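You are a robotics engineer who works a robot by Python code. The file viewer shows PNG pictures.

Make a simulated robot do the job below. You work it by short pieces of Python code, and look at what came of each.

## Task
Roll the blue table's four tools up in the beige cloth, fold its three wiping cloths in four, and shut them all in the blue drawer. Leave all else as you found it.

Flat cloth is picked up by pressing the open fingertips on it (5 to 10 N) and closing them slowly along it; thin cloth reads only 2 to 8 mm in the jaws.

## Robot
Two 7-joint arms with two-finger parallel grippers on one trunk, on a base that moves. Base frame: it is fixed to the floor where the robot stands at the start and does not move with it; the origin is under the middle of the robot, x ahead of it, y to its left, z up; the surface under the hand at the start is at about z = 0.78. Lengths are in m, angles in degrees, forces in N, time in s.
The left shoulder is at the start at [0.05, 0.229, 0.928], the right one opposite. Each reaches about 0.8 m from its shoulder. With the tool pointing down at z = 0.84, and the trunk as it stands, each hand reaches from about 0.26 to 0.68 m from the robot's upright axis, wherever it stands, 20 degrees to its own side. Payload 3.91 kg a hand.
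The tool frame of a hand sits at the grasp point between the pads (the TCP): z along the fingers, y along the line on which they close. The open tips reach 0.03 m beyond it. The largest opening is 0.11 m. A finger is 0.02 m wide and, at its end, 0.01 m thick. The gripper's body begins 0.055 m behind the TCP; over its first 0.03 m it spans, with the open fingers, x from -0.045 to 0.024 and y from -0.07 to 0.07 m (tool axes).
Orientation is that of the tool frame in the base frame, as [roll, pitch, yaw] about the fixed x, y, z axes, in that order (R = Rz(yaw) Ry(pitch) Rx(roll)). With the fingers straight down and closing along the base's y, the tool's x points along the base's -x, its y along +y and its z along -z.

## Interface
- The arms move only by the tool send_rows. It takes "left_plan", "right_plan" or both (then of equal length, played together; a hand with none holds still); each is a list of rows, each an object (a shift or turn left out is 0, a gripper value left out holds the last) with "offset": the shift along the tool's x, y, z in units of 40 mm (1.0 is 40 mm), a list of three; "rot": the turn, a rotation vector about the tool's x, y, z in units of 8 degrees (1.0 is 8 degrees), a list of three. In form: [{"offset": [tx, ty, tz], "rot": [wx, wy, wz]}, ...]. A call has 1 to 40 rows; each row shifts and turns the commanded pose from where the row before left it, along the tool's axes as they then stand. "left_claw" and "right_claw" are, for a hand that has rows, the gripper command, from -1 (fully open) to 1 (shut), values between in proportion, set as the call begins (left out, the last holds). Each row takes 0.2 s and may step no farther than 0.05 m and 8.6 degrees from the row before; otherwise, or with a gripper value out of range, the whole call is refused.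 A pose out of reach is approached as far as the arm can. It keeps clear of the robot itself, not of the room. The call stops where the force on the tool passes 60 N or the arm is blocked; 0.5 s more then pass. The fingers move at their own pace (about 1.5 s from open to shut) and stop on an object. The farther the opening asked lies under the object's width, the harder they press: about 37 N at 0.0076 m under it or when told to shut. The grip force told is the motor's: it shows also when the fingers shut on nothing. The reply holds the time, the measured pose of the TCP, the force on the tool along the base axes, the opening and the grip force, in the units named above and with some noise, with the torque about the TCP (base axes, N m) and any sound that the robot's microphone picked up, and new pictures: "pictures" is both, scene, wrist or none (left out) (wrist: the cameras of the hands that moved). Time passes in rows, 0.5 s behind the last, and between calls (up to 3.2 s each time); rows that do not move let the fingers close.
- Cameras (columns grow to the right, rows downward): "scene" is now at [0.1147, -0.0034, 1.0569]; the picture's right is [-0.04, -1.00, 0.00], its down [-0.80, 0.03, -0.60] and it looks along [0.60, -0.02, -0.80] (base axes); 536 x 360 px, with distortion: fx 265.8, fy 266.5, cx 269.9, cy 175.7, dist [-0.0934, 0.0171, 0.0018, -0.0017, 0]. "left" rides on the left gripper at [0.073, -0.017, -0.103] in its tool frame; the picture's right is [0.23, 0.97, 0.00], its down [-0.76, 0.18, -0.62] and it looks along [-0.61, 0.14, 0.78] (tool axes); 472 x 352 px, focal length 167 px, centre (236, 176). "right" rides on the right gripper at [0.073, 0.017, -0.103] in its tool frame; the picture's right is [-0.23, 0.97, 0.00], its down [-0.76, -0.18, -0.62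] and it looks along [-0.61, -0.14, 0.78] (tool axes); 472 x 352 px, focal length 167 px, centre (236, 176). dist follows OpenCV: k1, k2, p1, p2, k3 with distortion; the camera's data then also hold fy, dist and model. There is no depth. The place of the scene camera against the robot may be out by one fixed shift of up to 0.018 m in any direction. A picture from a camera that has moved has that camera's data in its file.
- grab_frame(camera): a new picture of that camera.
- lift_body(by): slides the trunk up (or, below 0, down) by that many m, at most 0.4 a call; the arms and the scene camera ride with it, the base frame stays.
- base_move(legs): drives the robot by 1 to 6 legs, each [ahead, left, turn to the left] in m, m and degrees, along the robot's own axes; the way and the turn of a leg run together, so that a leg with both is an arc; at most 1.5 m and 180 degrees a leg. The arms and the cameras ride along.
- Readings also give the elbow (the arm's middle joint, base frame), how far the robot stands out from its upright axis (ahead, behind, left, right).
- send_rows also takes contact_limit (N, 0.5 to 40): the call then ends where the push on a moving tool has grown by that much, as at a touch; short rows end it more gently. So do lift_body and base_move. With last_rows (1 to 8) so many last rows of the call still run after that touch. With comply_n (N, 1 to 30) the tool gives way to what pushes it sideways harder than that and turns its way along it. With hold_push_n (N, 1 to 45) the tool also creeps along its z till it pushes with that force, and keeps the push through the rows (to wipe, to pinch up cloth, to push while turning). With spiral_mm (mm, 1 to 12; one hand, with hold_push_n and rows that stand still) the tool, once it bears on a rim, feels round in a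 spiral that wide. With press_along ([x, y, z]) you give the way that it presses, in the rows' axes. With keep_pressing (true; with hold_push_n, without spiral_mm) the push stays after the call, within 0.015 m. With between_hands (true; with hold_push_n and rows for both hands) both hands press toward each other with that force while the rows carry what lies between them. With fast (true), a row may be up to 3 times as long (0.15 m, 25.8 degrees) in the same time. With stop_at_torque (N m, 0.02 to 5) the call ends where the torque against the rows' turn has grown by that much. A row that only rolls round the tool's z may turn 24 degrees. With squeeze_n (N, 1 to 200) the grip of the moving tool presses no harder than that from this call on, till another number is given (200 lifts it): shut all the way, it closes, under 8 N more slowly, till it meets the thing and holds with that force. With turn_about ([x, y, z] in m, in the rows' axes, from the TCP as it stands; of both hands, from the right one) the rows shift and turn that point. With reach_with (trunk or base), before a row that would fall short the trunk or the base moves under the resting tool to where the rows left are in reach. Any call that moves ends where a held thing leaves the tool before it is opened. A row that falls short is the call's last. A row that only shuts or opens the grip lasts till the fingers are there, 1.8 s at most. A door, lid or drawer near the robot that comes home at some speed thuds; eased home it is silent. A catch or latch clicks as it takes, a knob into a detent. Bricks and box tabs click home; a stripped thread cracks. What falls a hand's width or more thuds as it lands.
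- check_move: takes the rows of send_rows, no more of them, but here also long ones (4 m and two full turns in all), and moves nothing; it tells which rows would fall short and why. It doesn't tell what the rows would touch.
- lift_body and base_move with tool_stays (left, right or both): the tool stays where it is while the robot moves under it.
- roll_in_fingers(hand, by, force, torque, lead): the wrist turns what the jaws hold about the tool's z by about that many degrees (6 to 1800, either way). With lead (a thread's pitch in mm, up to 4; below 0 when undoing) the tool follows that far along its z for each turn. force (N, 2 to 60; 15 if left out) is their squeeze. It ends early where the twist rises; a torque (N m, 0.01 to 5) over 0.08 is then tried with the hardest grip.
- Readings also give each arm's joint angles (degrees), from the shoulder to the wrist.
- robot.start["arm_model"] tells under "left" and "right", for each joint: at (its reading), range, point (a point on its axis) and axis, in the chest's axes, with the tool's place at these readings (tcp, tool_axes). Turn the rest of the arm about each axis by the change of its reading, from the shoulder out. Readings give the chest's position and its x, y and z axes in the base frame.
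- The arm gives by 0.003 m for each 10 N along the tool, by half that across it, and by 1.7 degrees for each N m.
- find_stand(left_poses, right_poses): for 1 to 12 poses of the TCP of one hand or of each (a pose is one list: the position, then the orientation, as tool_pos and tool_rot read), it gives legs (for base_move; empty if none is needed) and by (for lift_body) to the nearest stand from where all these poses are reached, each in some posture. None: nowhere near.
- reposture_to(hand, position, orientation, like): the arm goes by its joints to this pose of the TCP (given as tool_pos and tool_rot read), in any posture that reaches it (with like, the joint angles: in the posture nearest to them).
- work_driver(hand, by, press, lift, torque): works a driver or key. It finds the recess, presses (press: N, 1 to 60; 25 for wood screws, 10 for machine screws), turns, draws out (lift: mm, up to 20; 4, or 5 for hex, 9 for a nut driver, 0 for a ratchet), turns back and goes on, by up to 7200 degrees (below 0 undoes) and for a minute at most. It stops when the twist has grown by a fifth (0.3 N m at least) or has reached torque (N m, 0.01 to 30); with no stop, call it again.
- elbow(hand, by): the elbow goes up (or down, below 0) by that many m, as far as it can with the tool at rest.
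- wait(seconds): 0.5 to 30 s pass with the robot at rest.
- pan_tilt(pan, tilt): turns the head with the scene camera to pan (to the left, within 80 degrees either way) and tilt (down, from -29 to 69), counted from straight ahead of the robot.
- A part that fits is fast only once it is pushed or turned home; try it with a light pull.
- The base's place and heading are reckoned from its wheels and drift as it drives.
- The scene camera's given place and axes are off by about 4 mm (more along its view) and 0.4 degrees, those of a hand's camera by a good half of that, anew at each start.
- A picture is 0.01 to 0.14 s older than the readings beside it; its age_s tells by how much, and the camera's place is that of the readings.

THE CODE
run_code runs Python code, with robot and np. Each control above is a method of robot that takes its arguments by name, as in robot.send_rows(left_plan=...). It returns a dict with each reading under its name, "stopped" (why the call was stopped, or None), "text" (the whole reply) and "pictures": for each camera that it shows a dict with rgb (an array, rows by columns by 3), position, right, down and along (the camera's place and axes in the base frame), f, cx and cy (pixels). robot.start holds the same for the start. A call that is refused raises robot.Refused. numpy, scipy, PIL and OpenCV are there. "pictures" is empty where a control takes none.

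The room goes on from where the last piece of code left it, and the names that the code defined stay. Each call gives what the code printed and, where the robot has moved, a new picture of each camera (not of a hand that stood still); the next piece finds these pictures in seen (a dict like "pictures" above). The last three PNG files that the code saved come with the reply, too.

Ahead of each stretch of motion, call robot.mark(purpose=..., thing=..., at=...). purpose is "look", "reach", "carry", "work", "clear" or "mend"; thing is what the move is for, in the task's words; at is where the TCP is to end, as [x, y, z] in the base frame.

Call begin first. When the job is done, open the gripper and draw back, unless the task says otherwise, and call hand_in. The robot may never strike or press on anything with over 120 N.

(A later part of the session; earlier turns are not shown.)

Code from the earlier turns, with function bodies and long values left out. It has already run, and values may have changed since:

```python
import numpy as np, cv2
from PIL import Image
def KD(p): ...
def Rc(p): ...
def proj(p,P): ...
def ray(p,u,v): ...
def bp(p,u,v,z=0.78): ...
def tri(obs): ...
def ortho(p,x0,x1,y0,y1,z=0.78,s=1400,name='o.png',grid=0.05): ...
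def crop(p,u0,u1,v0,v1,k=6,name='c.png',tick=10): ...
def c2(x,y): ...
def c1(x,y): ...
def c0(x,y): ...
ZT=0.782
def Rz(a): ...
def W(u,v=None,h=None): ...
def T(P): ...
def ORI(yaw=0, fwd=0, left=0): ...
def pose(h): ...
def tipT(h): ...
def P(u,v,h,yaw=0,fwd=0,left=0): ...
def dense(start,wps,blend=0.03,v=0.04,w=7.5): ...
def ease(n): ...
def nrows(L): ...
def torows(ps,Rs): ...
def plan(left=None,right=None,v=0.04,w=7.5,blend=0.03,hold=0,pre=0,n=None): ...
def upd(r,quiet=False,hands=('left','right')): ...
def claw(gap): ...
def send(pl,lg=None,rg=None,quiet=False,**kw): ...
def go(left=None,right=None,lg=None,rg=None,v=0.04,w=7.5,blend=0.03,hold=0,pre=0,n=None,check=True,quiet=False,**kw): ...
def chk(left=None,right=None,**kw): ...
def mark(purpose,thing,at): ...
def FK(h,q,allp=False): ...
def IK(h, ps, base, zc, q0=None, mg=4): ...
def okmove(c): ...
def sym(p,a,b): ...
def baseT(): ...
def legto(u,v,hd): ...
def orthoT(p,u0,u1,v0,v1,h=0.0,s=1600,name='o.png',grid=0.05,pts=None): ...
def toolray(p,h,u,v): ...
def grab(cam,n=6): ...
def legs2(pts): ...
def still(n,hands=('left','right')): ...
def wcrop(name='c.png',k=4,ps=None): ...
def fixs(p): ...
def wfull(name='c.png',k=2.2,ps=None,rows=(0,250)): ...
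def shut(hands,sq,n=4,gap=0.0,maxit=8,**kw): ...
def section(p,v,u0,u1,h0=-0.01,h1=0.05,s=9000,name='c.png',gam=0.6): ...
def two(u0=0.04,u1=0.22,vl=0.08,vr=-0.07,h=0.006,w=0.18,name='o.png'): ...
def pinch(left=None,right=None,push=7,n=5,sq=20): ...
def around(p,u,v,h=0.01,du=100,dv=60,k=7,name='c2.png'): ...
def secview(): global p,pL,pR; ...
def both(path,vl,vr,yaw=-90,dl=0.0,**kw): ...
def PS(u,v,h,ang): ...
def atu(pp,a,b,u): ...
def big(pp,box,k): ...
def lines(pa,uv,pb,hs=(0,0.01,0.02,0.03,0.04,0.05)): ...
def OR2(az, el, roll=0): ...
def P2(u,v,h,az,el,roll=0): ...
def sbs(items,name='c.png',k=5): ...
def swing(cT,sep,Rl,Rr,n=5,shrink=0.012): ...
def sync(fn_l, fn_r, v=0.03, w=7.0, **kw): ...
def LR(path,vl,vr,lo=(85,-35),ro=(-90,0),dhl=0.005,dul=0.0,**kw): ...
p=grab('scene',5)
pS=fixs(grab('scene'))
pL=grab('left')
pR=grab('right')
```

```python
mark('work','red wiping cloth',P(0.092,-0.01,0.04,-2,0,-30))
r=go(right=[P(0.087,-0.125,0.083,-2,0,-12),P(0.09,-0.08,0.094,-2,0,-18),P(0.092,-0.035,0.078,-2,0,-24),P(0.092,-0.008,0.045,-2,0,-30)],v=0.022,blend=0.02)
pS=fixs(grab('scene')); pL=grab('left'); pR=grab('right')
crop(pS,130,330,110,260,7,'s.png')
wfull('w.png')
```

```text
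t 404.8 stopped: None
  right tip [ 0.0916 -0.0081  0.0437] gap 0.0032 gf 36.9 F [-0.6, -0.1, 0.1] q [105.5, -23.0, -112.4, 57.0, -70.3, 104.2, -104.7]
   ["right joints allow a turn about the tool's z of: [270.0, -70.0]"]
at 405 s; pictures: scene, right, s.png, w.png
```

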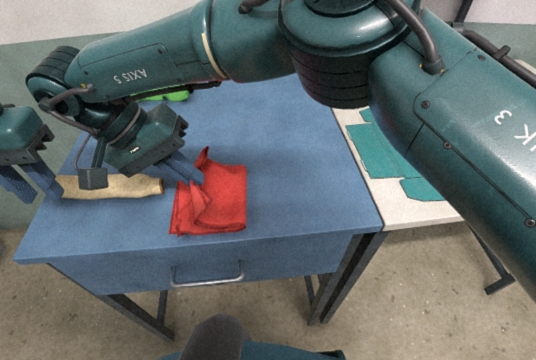

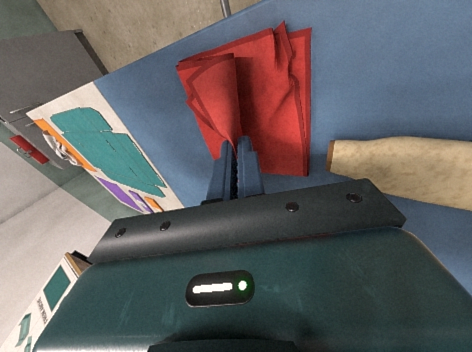

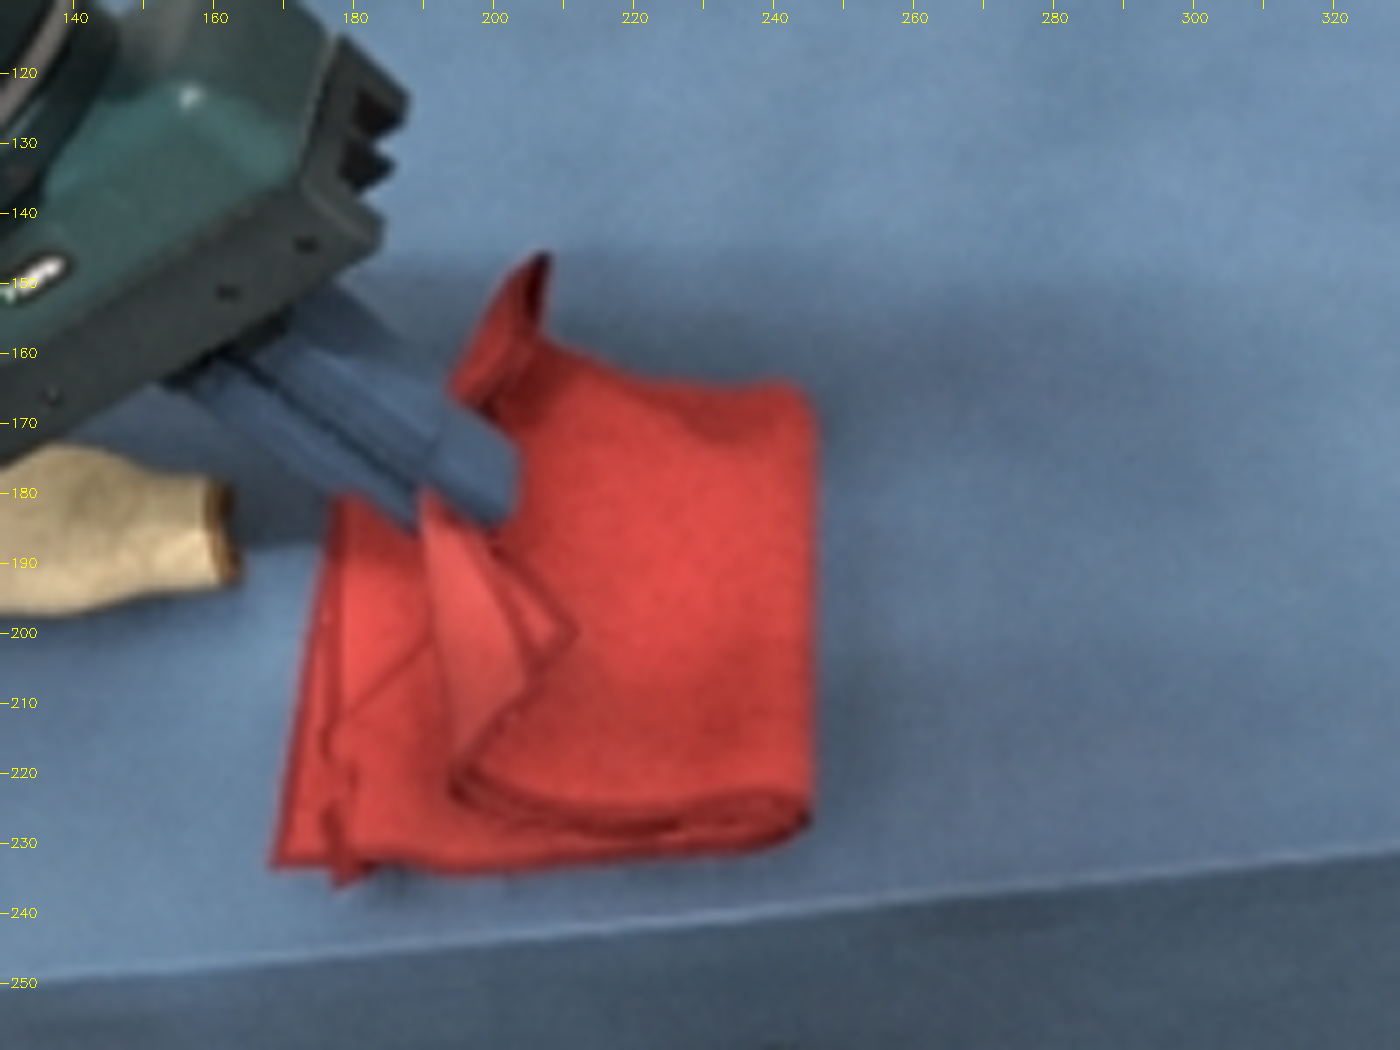

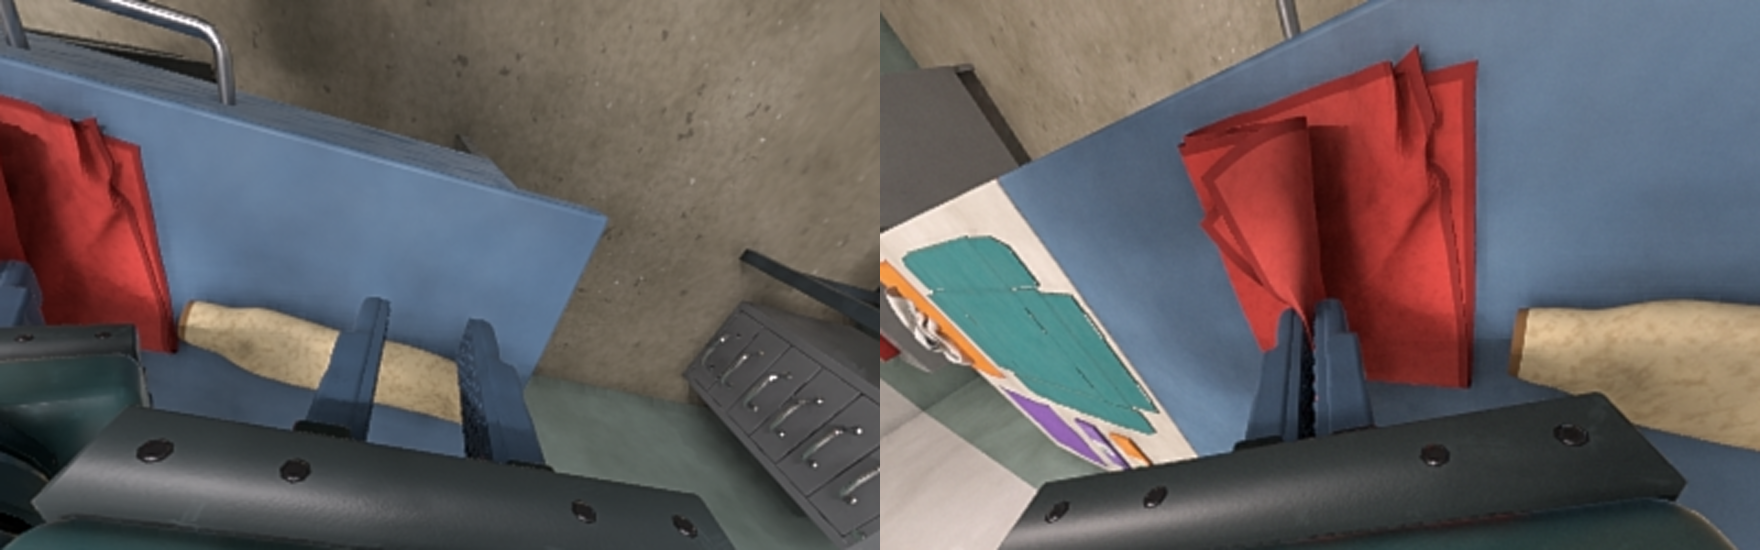

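```python
orthoT(pS,-0.01,0.20,-0.12,0.10,h=0.005,s=4500,grid=0.02,name='o.png')
for nm,(a,b) in {'fold near':(245.5,225),'fold far':(246,168),'LL':(168.5,233),'LF':(177,180)}.items():
    print(nm,T(bp(pS,a,b,ZT+0.005)))
crop(pR,160,340,10,200,6,'c.png')
X,e=tri([(pS,211.5,200),(pR,186.5,101)]); print(T(X),e)
X,e=tri([(pS,205,206),(pR,187,81)]); print(T(X),e)
X,e=tri([(pS,194.5,221),(pR,234,54)]); print(T(X),e)
```

```text
fold near [ 0.0264 -0.0777  0.005 ]
fold far [ 0.1514 -0.0845  0.005 ]
LL [0.0239 0.0438 0.005 ]
LF [0.1349 0.0438 0.005 ]
[ 0.0429 -0.0314  0.0551] [np.float64(0.00035773540465592024), np.float64(0.00035773540465579485)]
[ 0.031  -0.0223  0.0563] [np.float64(0.0012942007327008882), np.float64(0.00129420073270086)]
[ 0.0261 -0.0004  0.0262] [np.float64(0.0020721878718313867), np.float64(0.0020721878718312947)]
at 405 s; pictures: o.png, c.png
```

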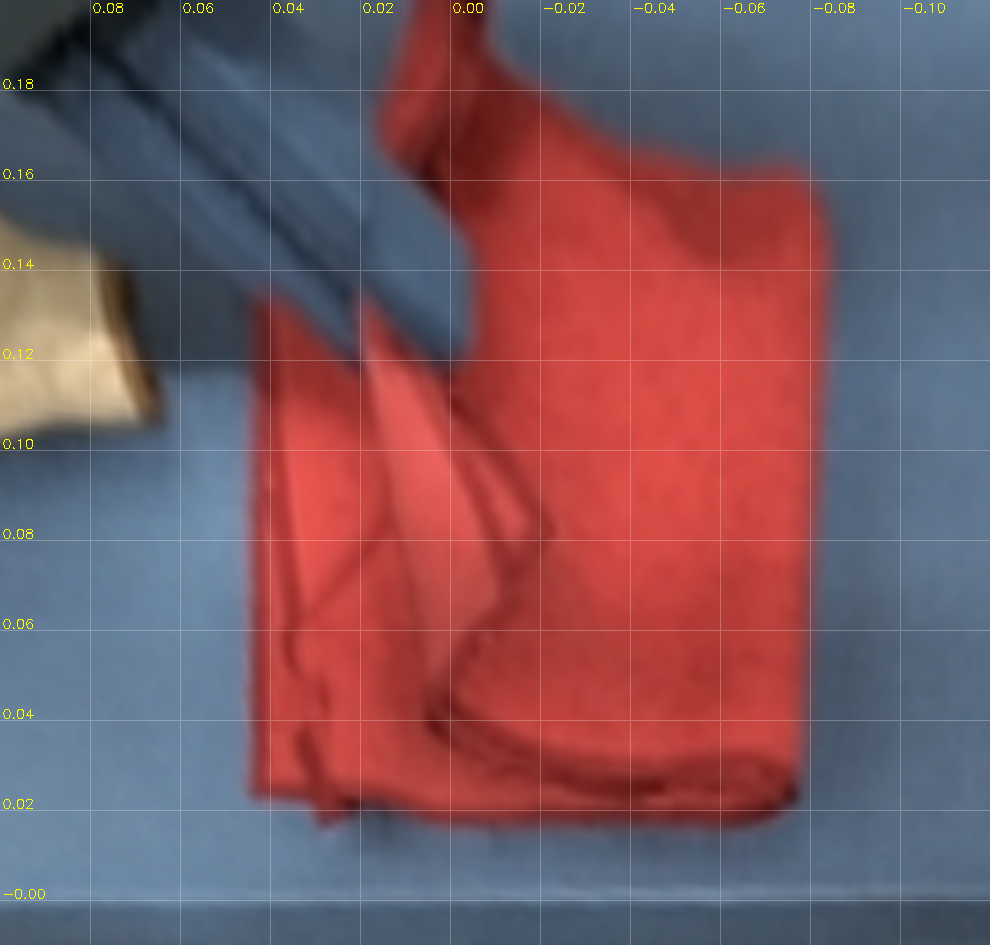

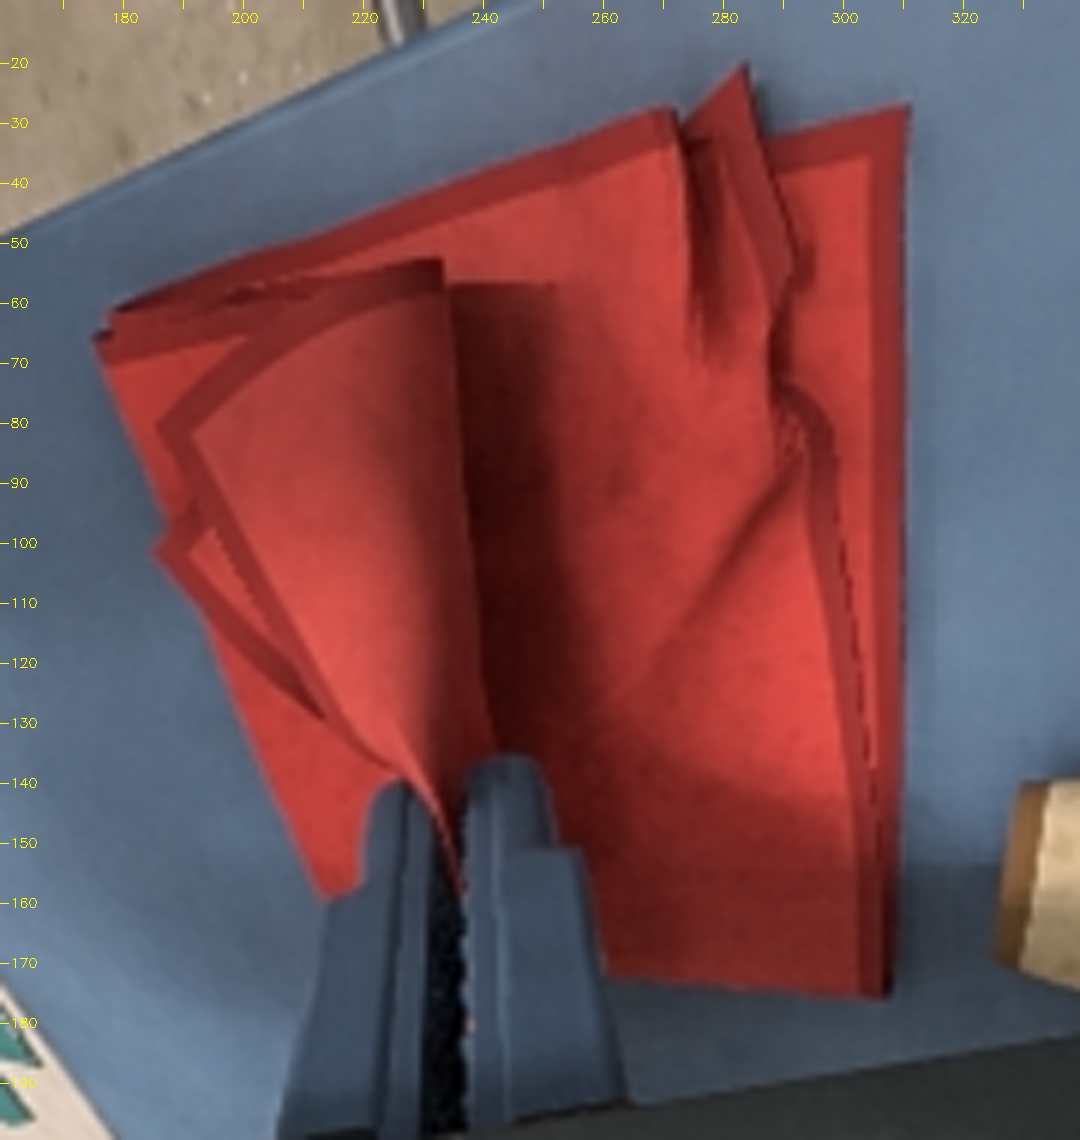

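```python
r=go(right=[P(0.091,0.0,0.03,-2,0,-30),P(0.090,0.003,0.015,-2,0,-28)],v=0.012,blend=0.01,quiet=True)
mark('clear','red wiping cloth',P(0.090,0.003,0.015,-2,0,-28))
send(still(2,['right']),rg=0.022,squeeze_n=200)
pS=fixs(grab('scene')); pL=grab('left'); pR=grab('right')
crop(pS,130,330,110,260,7,'s.png')
crop(pR,140,360,0,220,5,'c.png')
```

```text
Traceback (most recent call last):
  File "code99", line 1, in <module>
    r=go(right=[P(0.091,0.0,0.03,-2,0,-30),P(0.090,0.003,0.015,-2,0,-28)],v=0.012,blend=0.01,quiet=True)
  File "code6", line 82, in go
    if not okmove(c): raise RuntimeError('check: '+c['text'])
                      ^^^^^^^^^^^^^^^^^^^^^^^^^^^^^^^^^^^^^^^
RuntimeError: check: right hand would fall short: row 2 (row 2: the arm would meet the other arm; short by 0.004 m and 0.0 degrees; another posture of the arm reaches the last pose; with reach_with the robot looks for a place from which the rows are in reach)
at 405 s; pictures: scene
```

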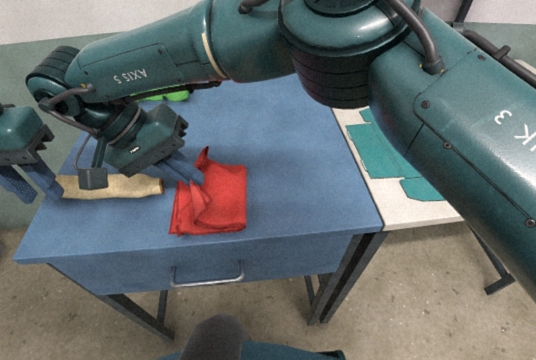

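```python
r=go(right=[P(0.091,0.0,0.03,-2,0,-22),P(0.090,0.003,0.013,-2,0,-15)],v=0.012,blend=0.01,quiet=True)
mark('clear','red wiping cloth',P(0.090,0.003,0.013,-2,0,-15))
send(still(2,['right']),rg=0.022,squeeze_n=200)
pS=fixs(grab('scene')); pL=grab('left'); pR=grab('right')
crop(pS,130,330,110,260,7,'s.png')
crop(pR,140,360,0,220,5,'c.png')
```

```text
t 406.8 stopped: None
  right tip [0.0901 0.0028 0.0138] gap 0.0223 gf 0.1 F [-0.2, -0.4, 0.4] q [104.6, -13.7, -110.0, 69.7, -70.9, 88.6, -99.9]
   ["right joints allow a turn about the tool's z of: [200.0, -70.0]"]
at 407 s; pictures: scene, right, s.png, c.png
```

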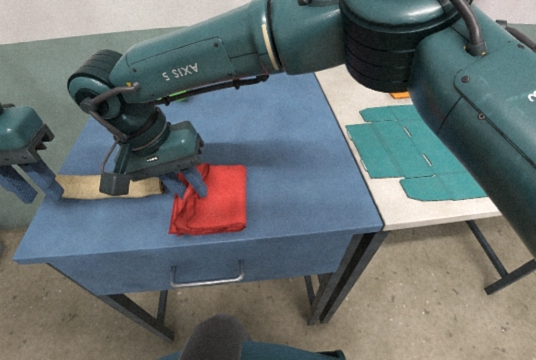

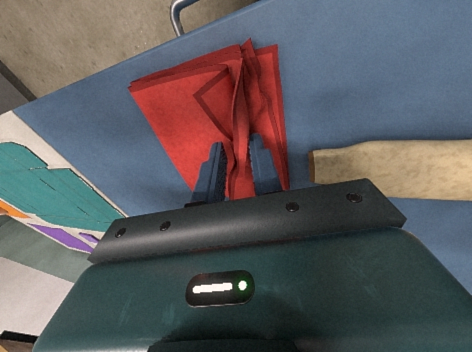

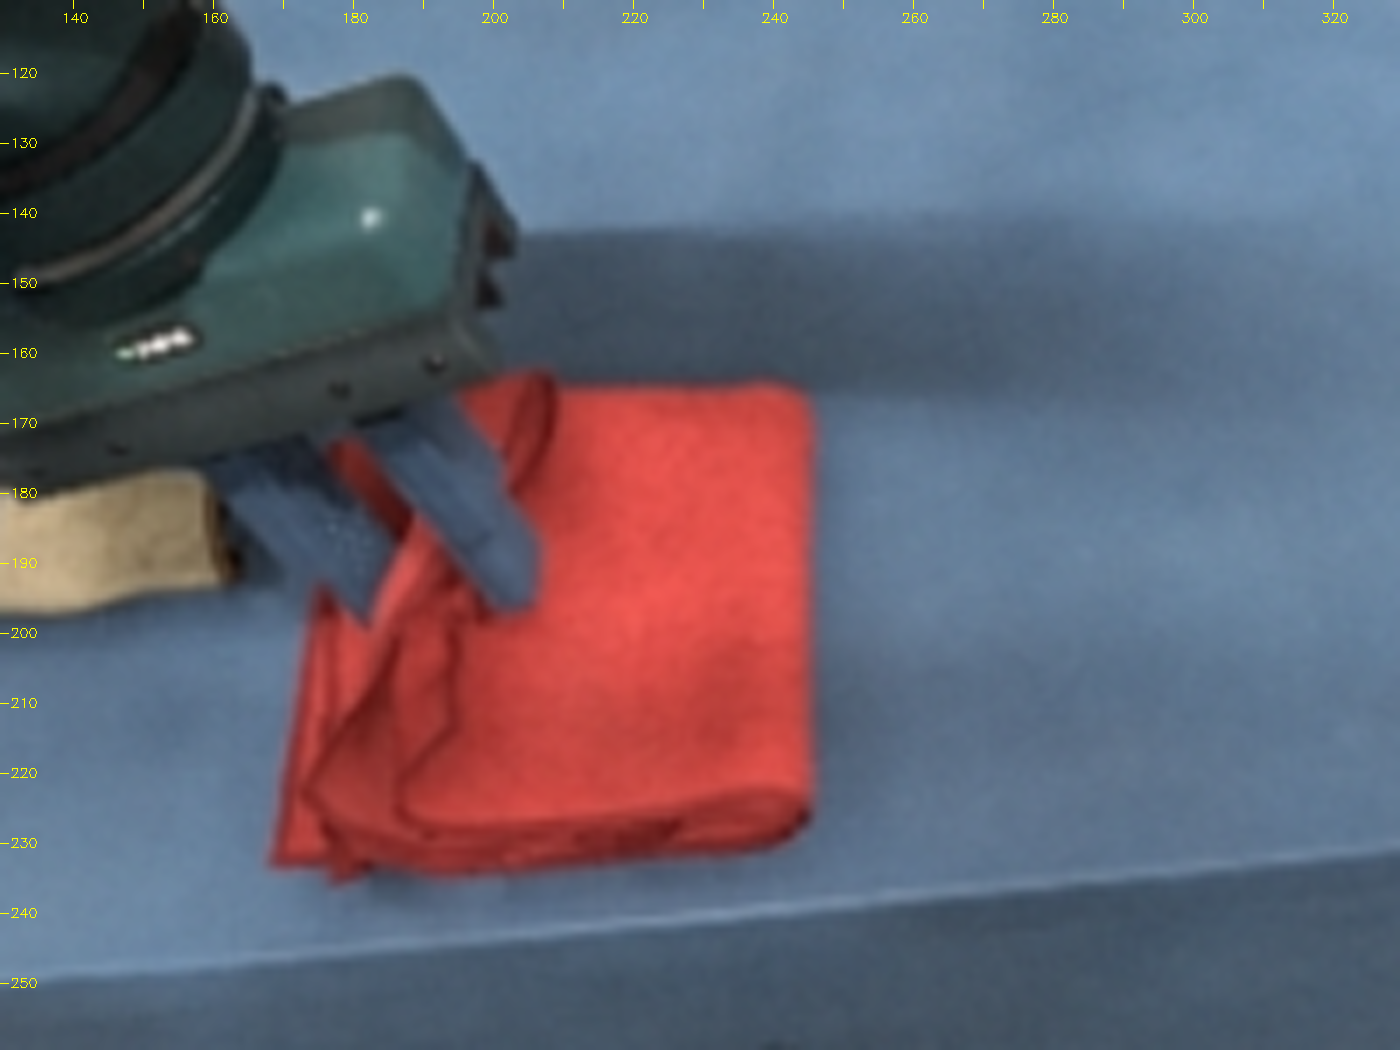

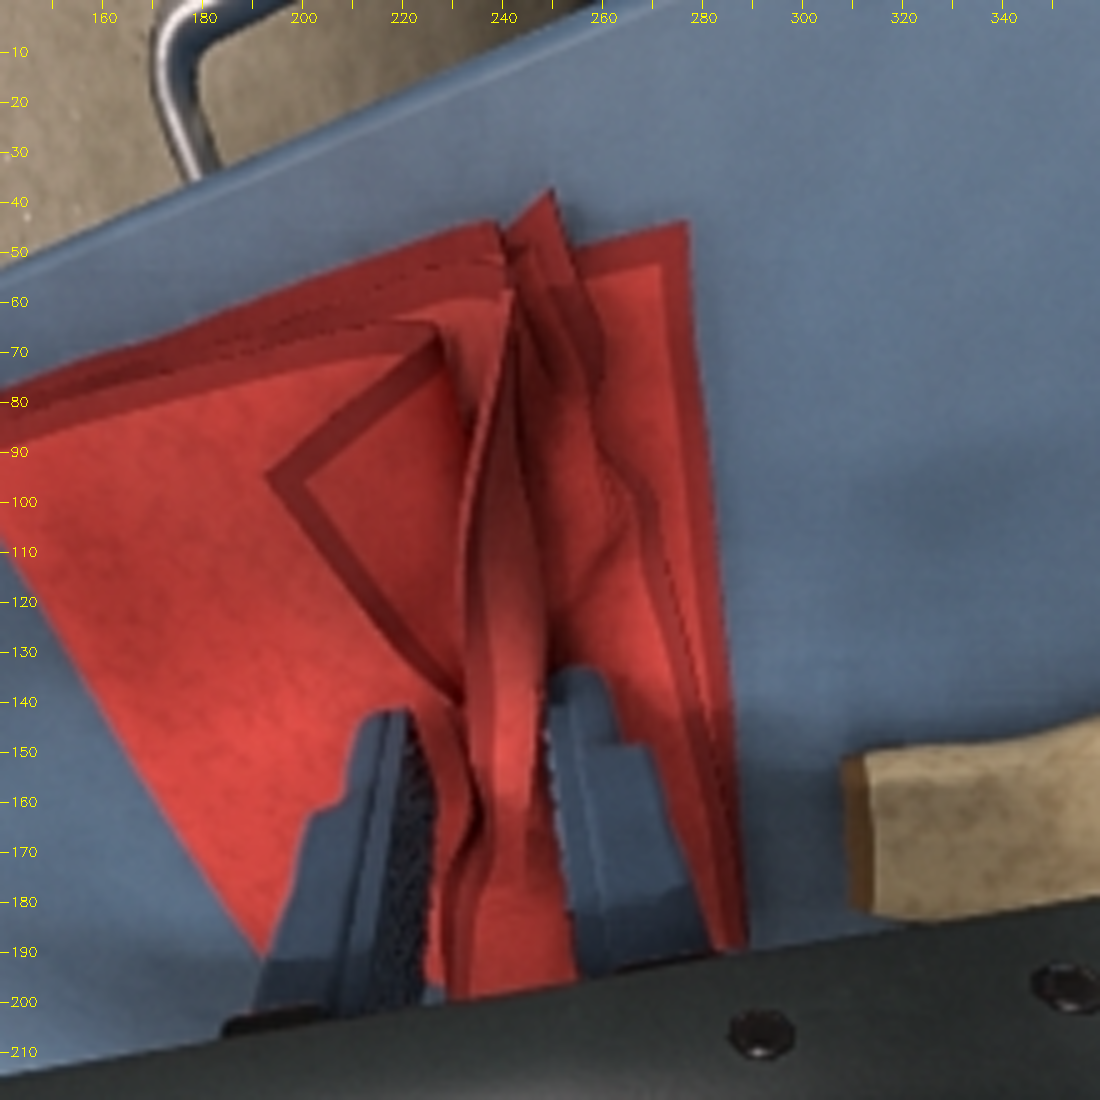

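```python
mark('work','red wiping cloth',P(0.082,0.052,0.009,-2,0,6))
r=go(right=[P(0.088,0.013,0.010,-2,0,-4),P(0.083,0.035,0.009,-2,0,4),P(0.082,0.052,0.009,-2,0,6),P(0.078,0.054,0.04,-2,0,6)],v=0.012,blend=0.006)
pS=fixs(grab('scene')); pL=grab('left'); pR=grab('right')
crop(pS,130,330,110,260,7,'s.png')
crop(pR,80,330,0,220,5,'c.png')
```

```text
t 409.0 stopped: None
  right tip [0.0784 0.0534 0.0399] gap 0.0223 gf 0.1 F [-0.5, 0.1, 0.1] q [104.1, -5.4, -101.7, 79.8, -72.9, 73.7, -95.7]
   ["right joints allow a turn about the tool's z of: [270.0, -70.0]"]
at 409 s; pictures: scene, right, s.png, c.png
```

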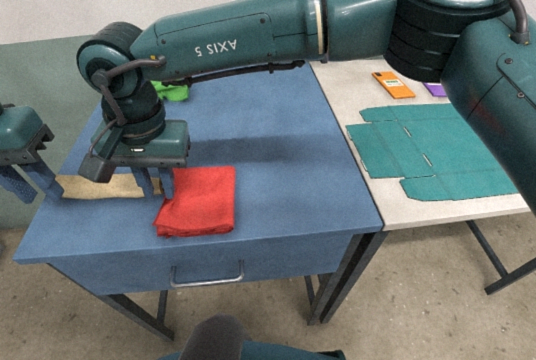

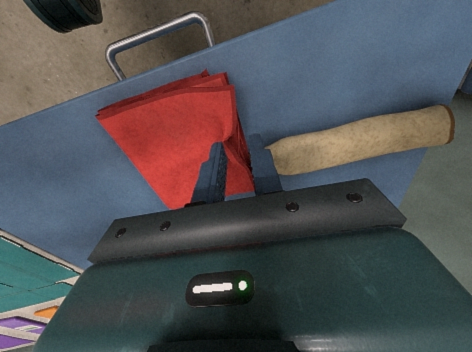

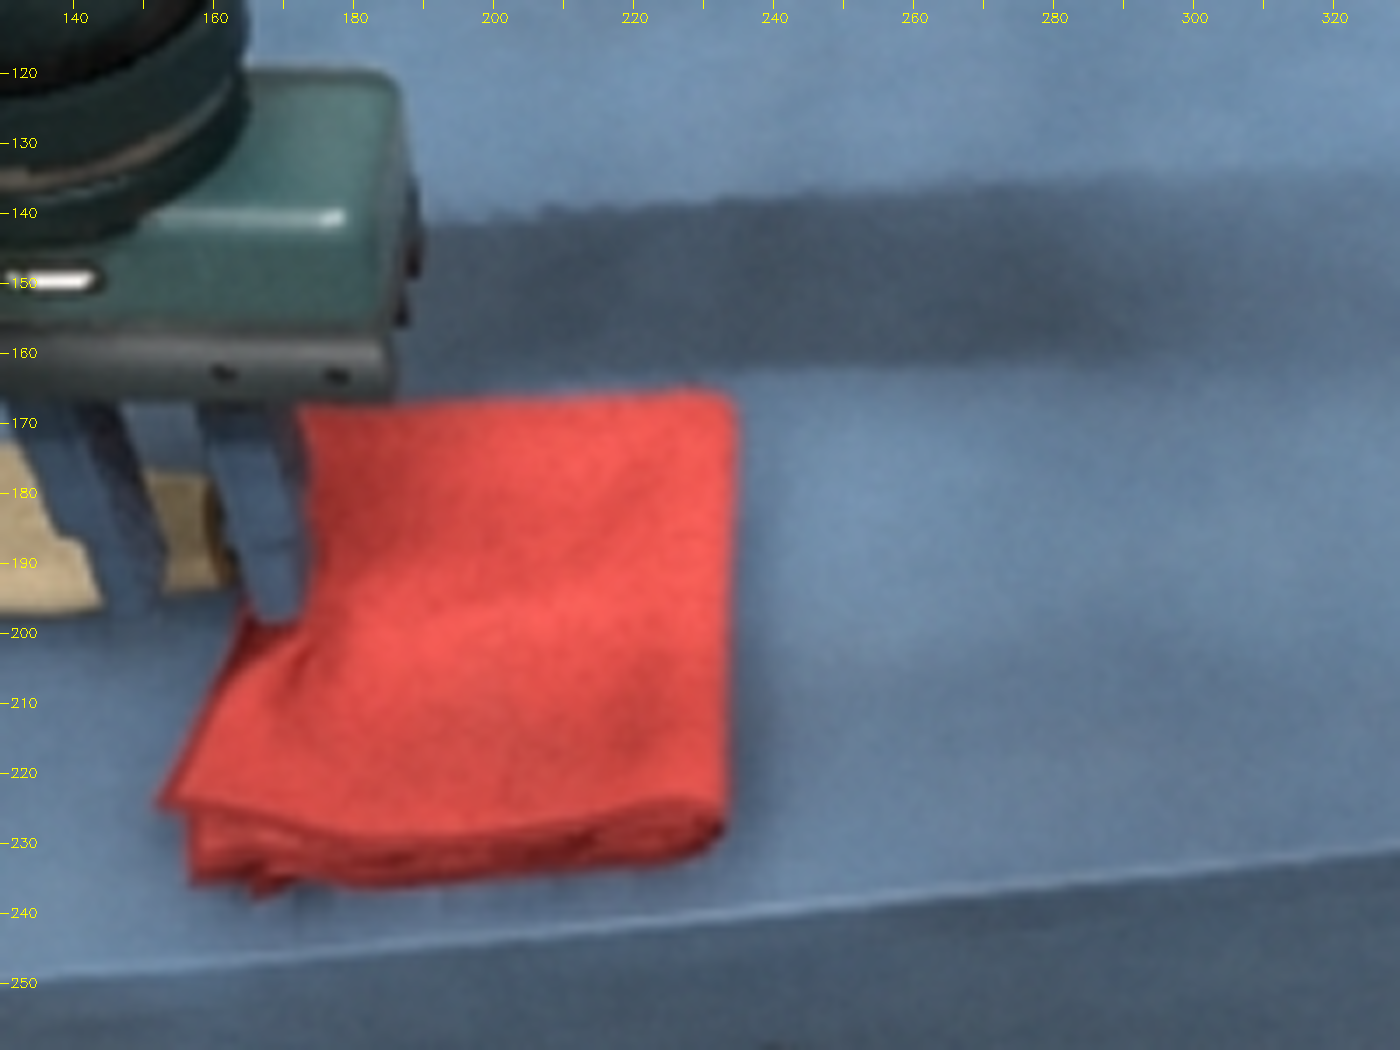

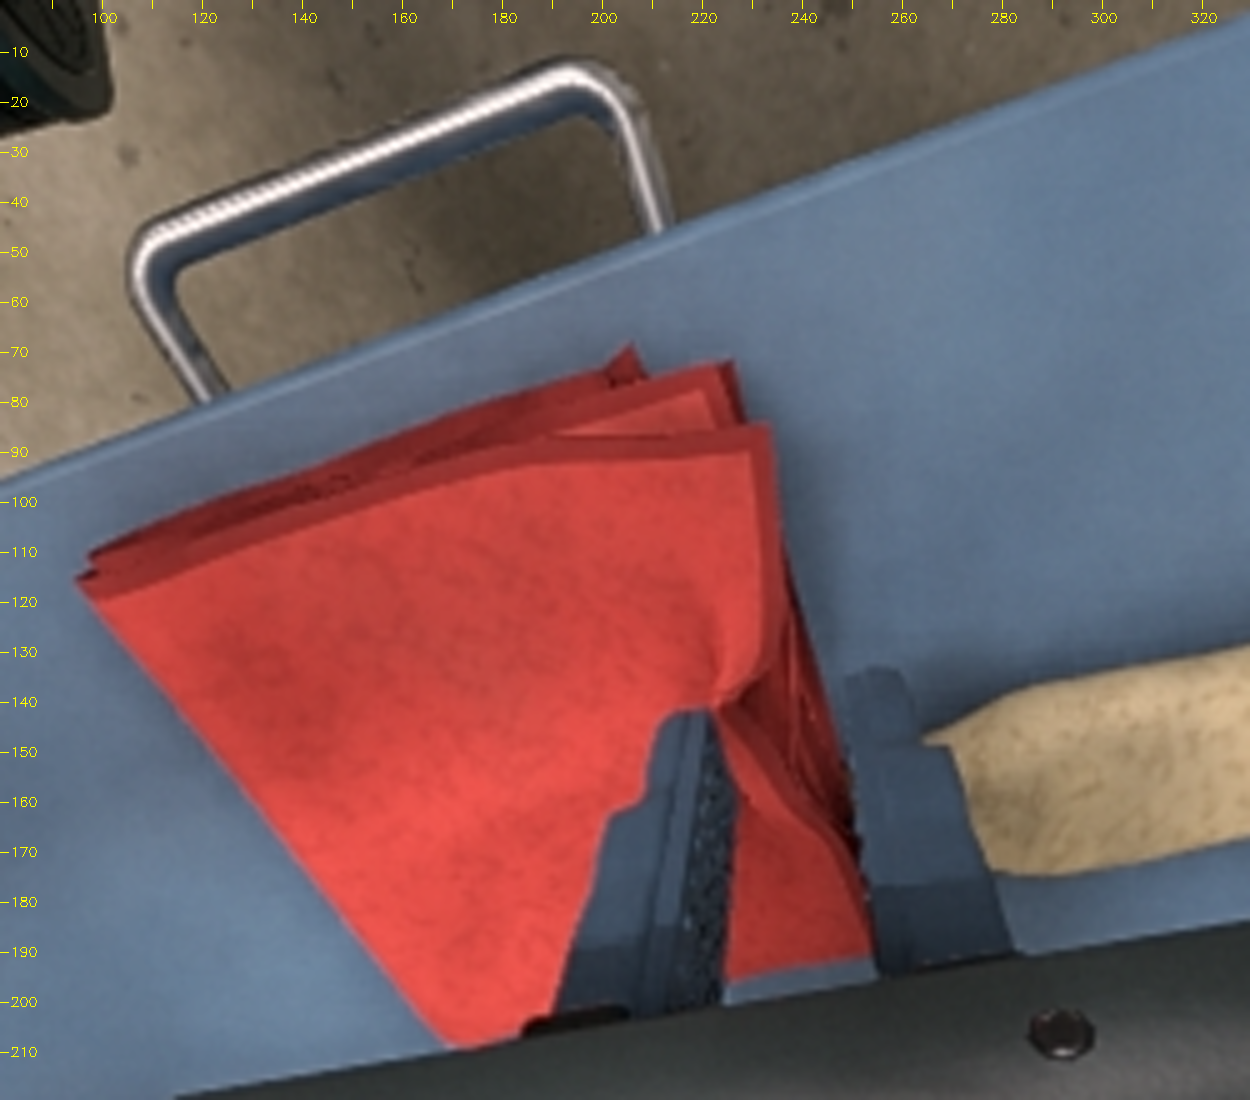

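```python
p0=robot.start['pictures']
print(p0.keys())
crop(p0['scene'],0,536,0,360,3,'s.png')
Image.fromarray(np.hstack([cv2.resize(p0[k]['rgb'],None,fx=2,fy=2,interpolation=cv2.INTER_CUBIC) for k in ('left','right')])).save('w.png')
print(robot.start['text'][:1500])
import os; print(sorted(os.listdir('.')))
```

```text
dict_keys(['scene', 'right', 'left'])
time: 0.0
left_tool_pos: [0.5466, 0.1871, 0.8625]
left_tool_rot: [-179.6, 0.2, -179.8]
left_ft_force: [0.0, 0.0, 0.0]
left_wrist_torque: [0.0, 0.0, 0.0]
left_finger_gap: 0.1102
left_gripper_force: 0.0
left_joint angles: [106.3, 31.5, -93.8, 73.4, 102.2, -98.1, 42.6]
left_elbow: [0.3139, 0.374, 1.0041]
right_tool_pos: [0.4613, -0.2746, 0.8669]
right_tool_rot: [179.8, 0.1, -179.6]
right_ft_force: [0.0, 0.0, 0.0]
right_wrist_torque: [0.0, 0.0, 0.0]
right_finger_gap: 0.1102
right_gripper_force: 0.1
right_joint angles: [114.5, 53.5, -99.5, 97.3, -74.2, 98.1, -136.6]
right_elbow: [0.2339, -0.466, 1.0083]
trunk travel left (down, up): [-0.148, 0.355]
robot x, y, heading: [0.0009, -0.0005, 0.2]
stands out: [0.59, 0.3, 0.44, 0.53]
chest position: [-0.0001, -0.0, 0.928]
chest axes: [[1.0, 0.0, 0.0], [0.0, 1.0, 0.0], [0.0, 0.0, 1.0]]
head pan, tilt: [-2.3, 53.2]
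['.link', '.mark', '.new', '.shown', 'c.png', 'c2.png', 'c3.png', 'now.json', 'o.png', 'o2.png', 'oL.png', 'oR.png', 'pics', 'printed.txt', 's.png', 's1.png', 'w.png']
at 409 s; pictures: s.png, w.png
```

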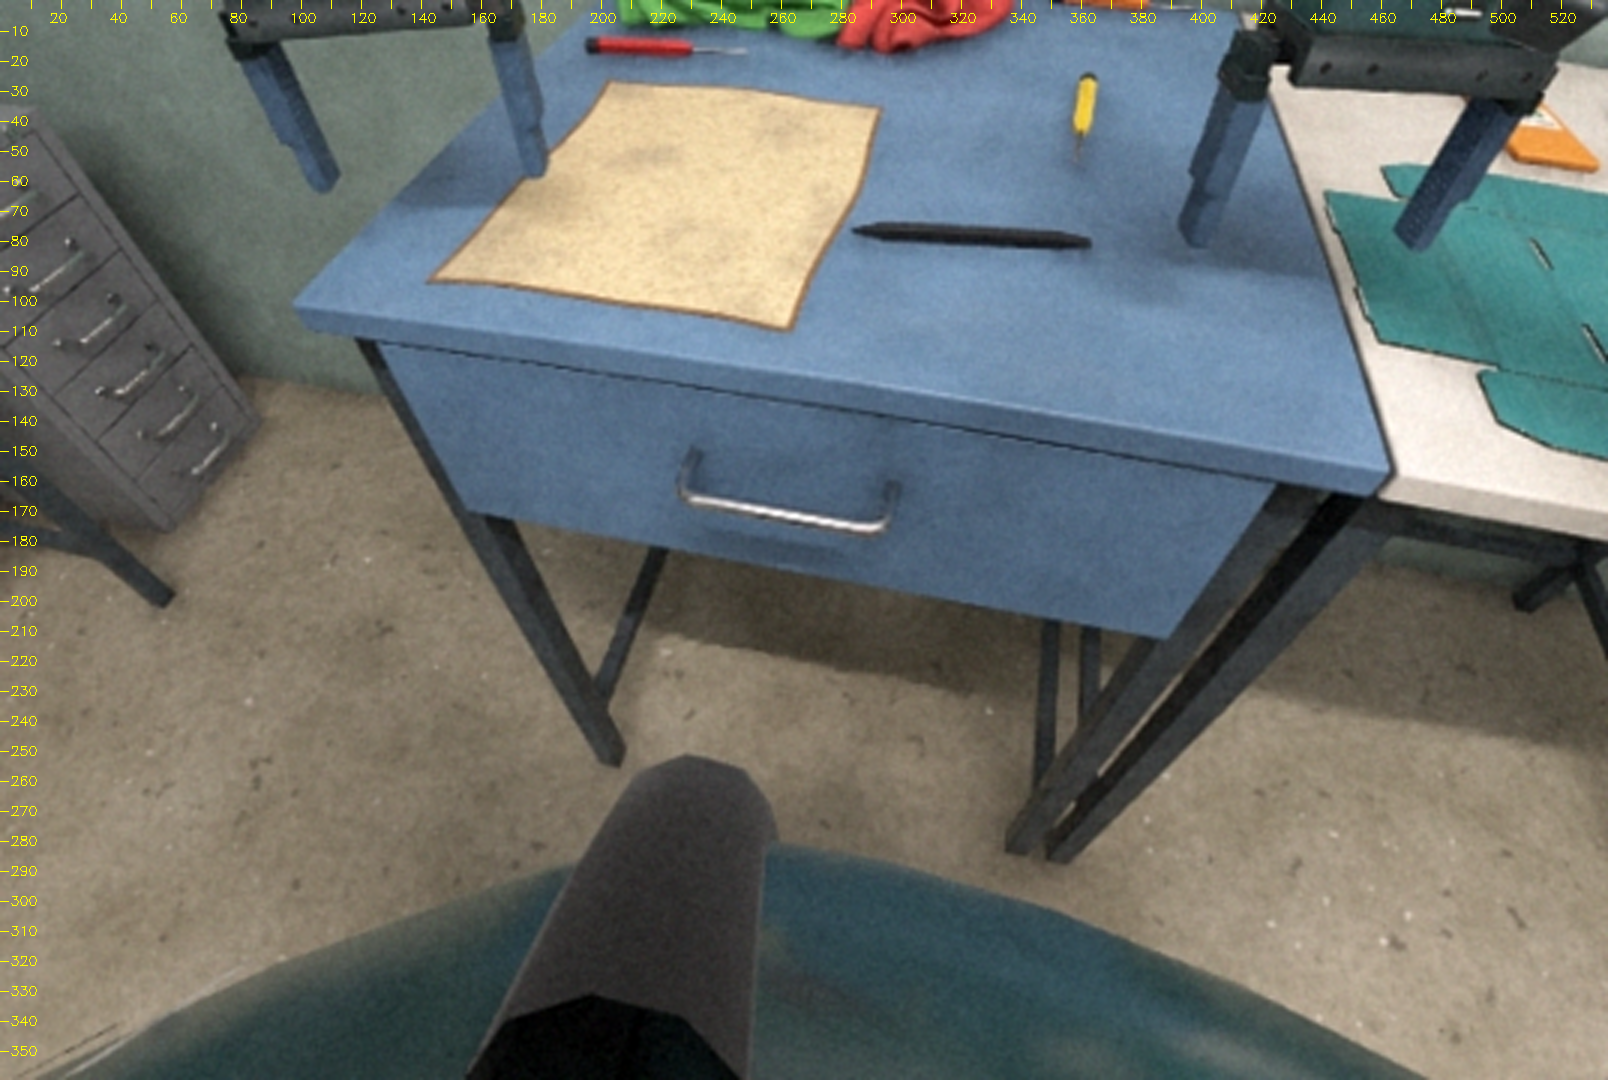

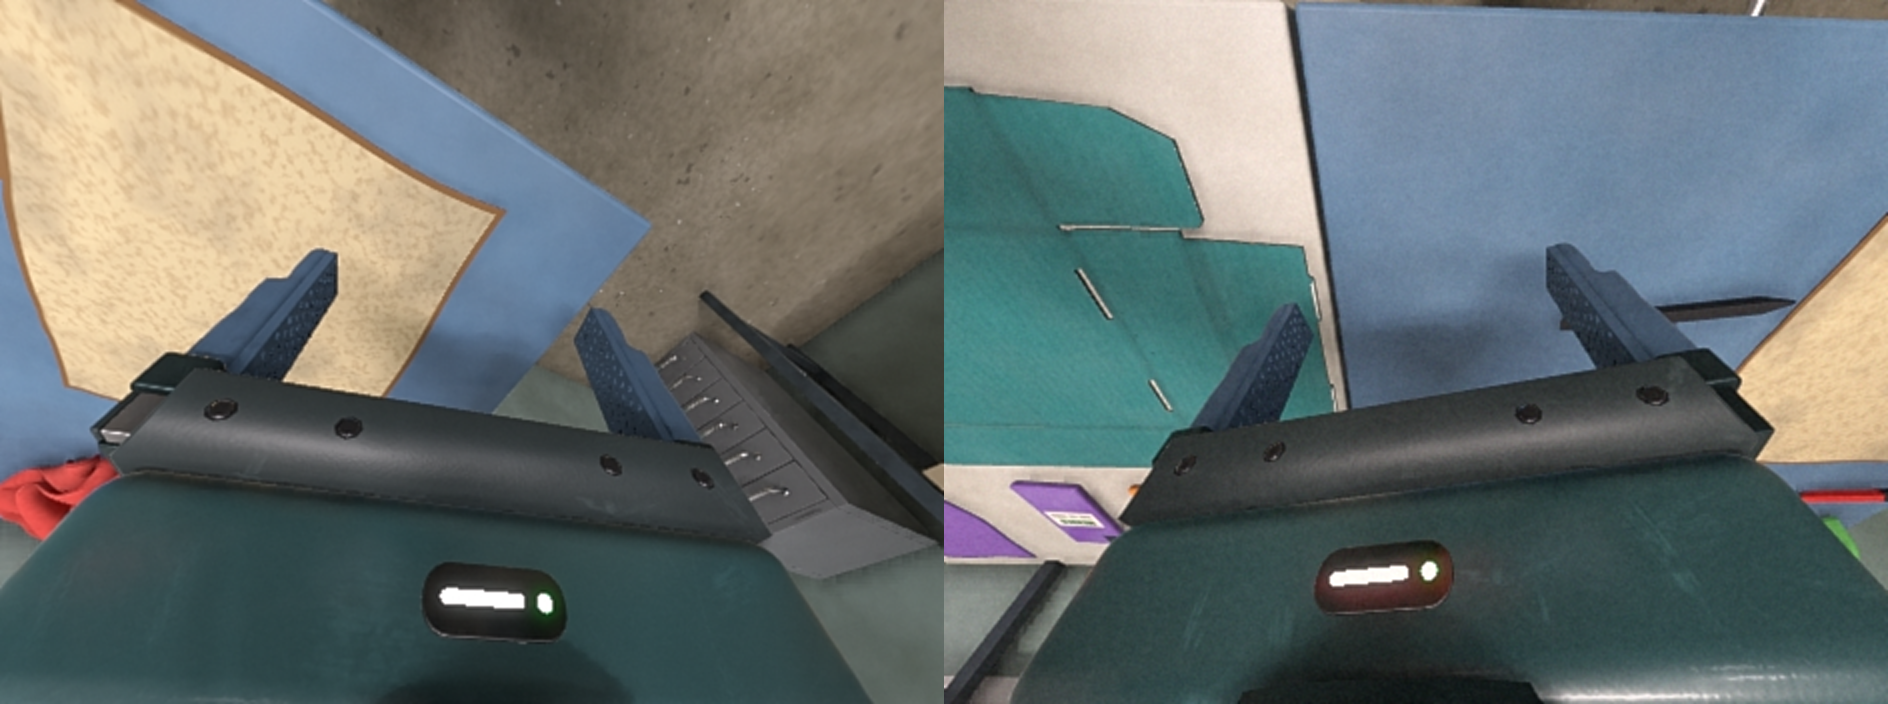

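```python
mark('reach','folded red cloth',P(0.092,-0.003,0.006,0))
r=go(right=[P(0.085,0.02,0.042,0),P(0.092,-0.003,0.028,0),P(0.092,-0.003,0.007,0)],rg=0.055,v=0.02,blend=0.012,quiet=True)
send(still(2,['right']),hold_push_n=2.5)
mark('carry','folded red cloth',P(0.285,-0.195,0.004,0))
h0=tipT('right')[2]
c=chk(right=[P(0.15,-0.07,h0,0),P(0.285,-0.195,h0,0)],v=0.02)
pS=fixs(grab('scene')); pR=grab('right')
crop(pS,130,330,110,260,7,'s.png')
```

```text
t 411.3 stopped: None
  right tip [ 0.0926 -0.0026  0.0046] gap 0.0551 gf 0.1 F [-0.6, -0.1, 0.4] q [102.0, -0.7, -105.9, 83.0, -75.4, 75.8, -100.0]
   ["right joints allow a turn about the tool's z of: [290.0, -70.0]"]
16 every row is in reach
at 411 s; pictures: scene, right, s.png
```

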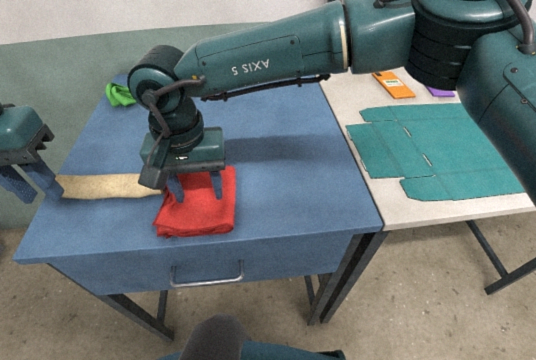

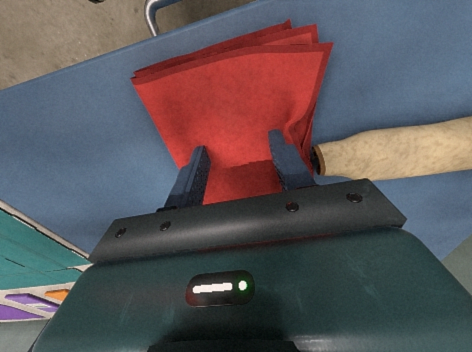

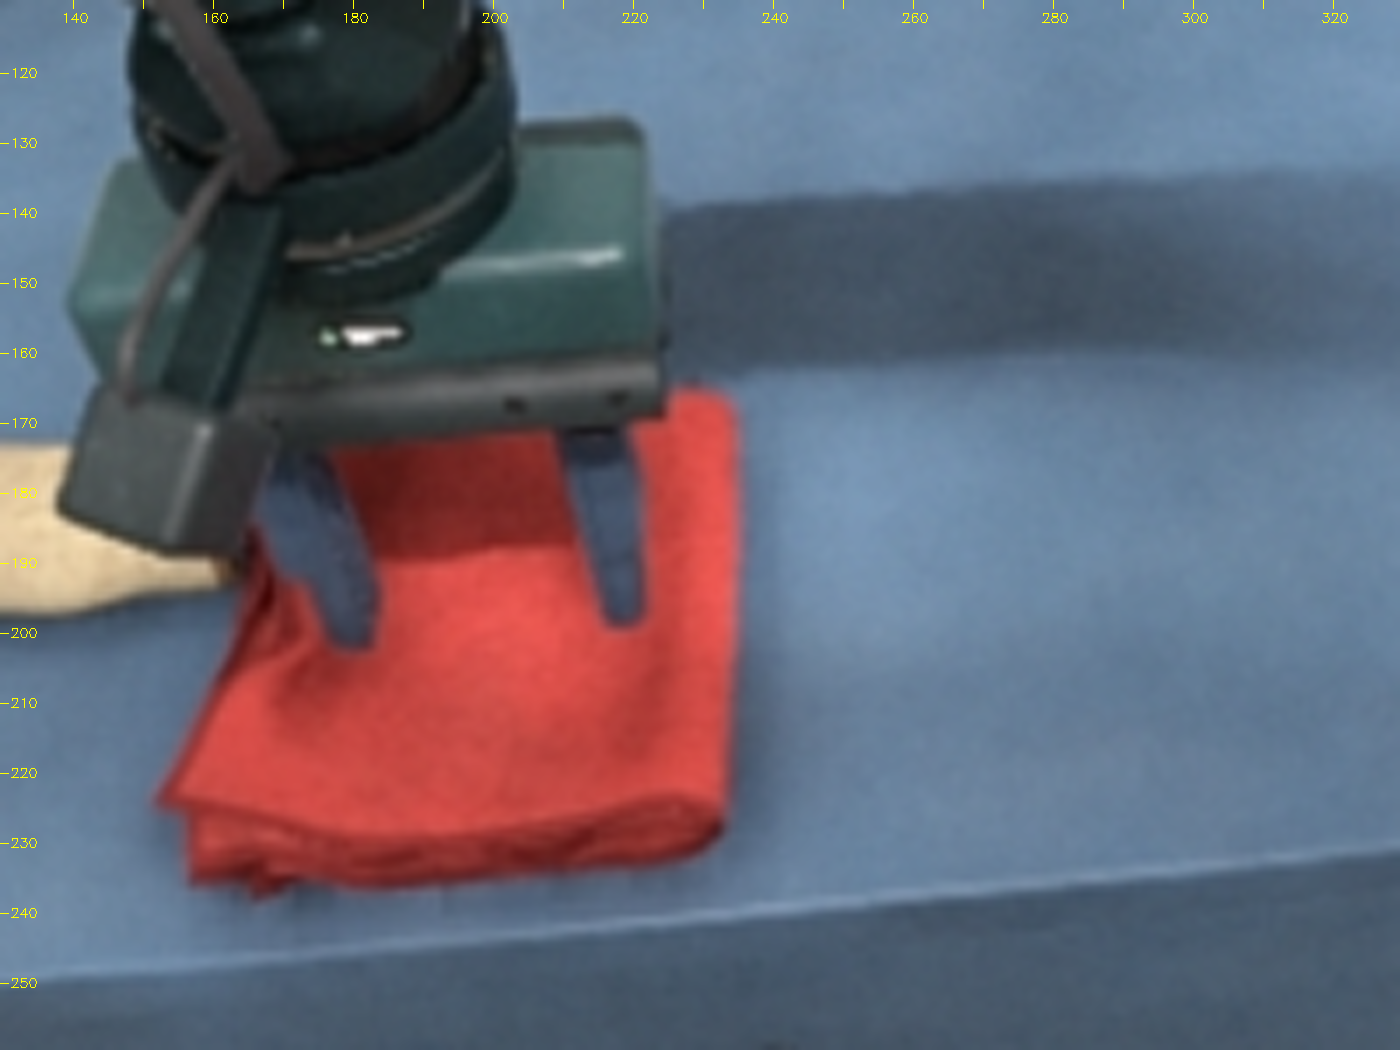

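```python
r=go(right=[P(0.113,-0.028,h0,0)],v=0.014,pre=2,hold_push_n=2.5)
pS=fixs(grab('scene')); pR=grab('right')
crop(pS,130,330,110,260,7,'s.png')
```

```text
t 412.8 stopped: None
  right tip [ 0.1119 -0.0281  0.0039] gap 0.0551 gf 0.3 F [-0.9, 0.7, 3.1] q [101.8, 2.8, -106.6, 83.1, -76.1, 76.1, -103.4]
   ["right joints allow a turn about the tool's z of: [300.0, -70.0]"]
at 413 s; pictures: scene, right, s.png
```

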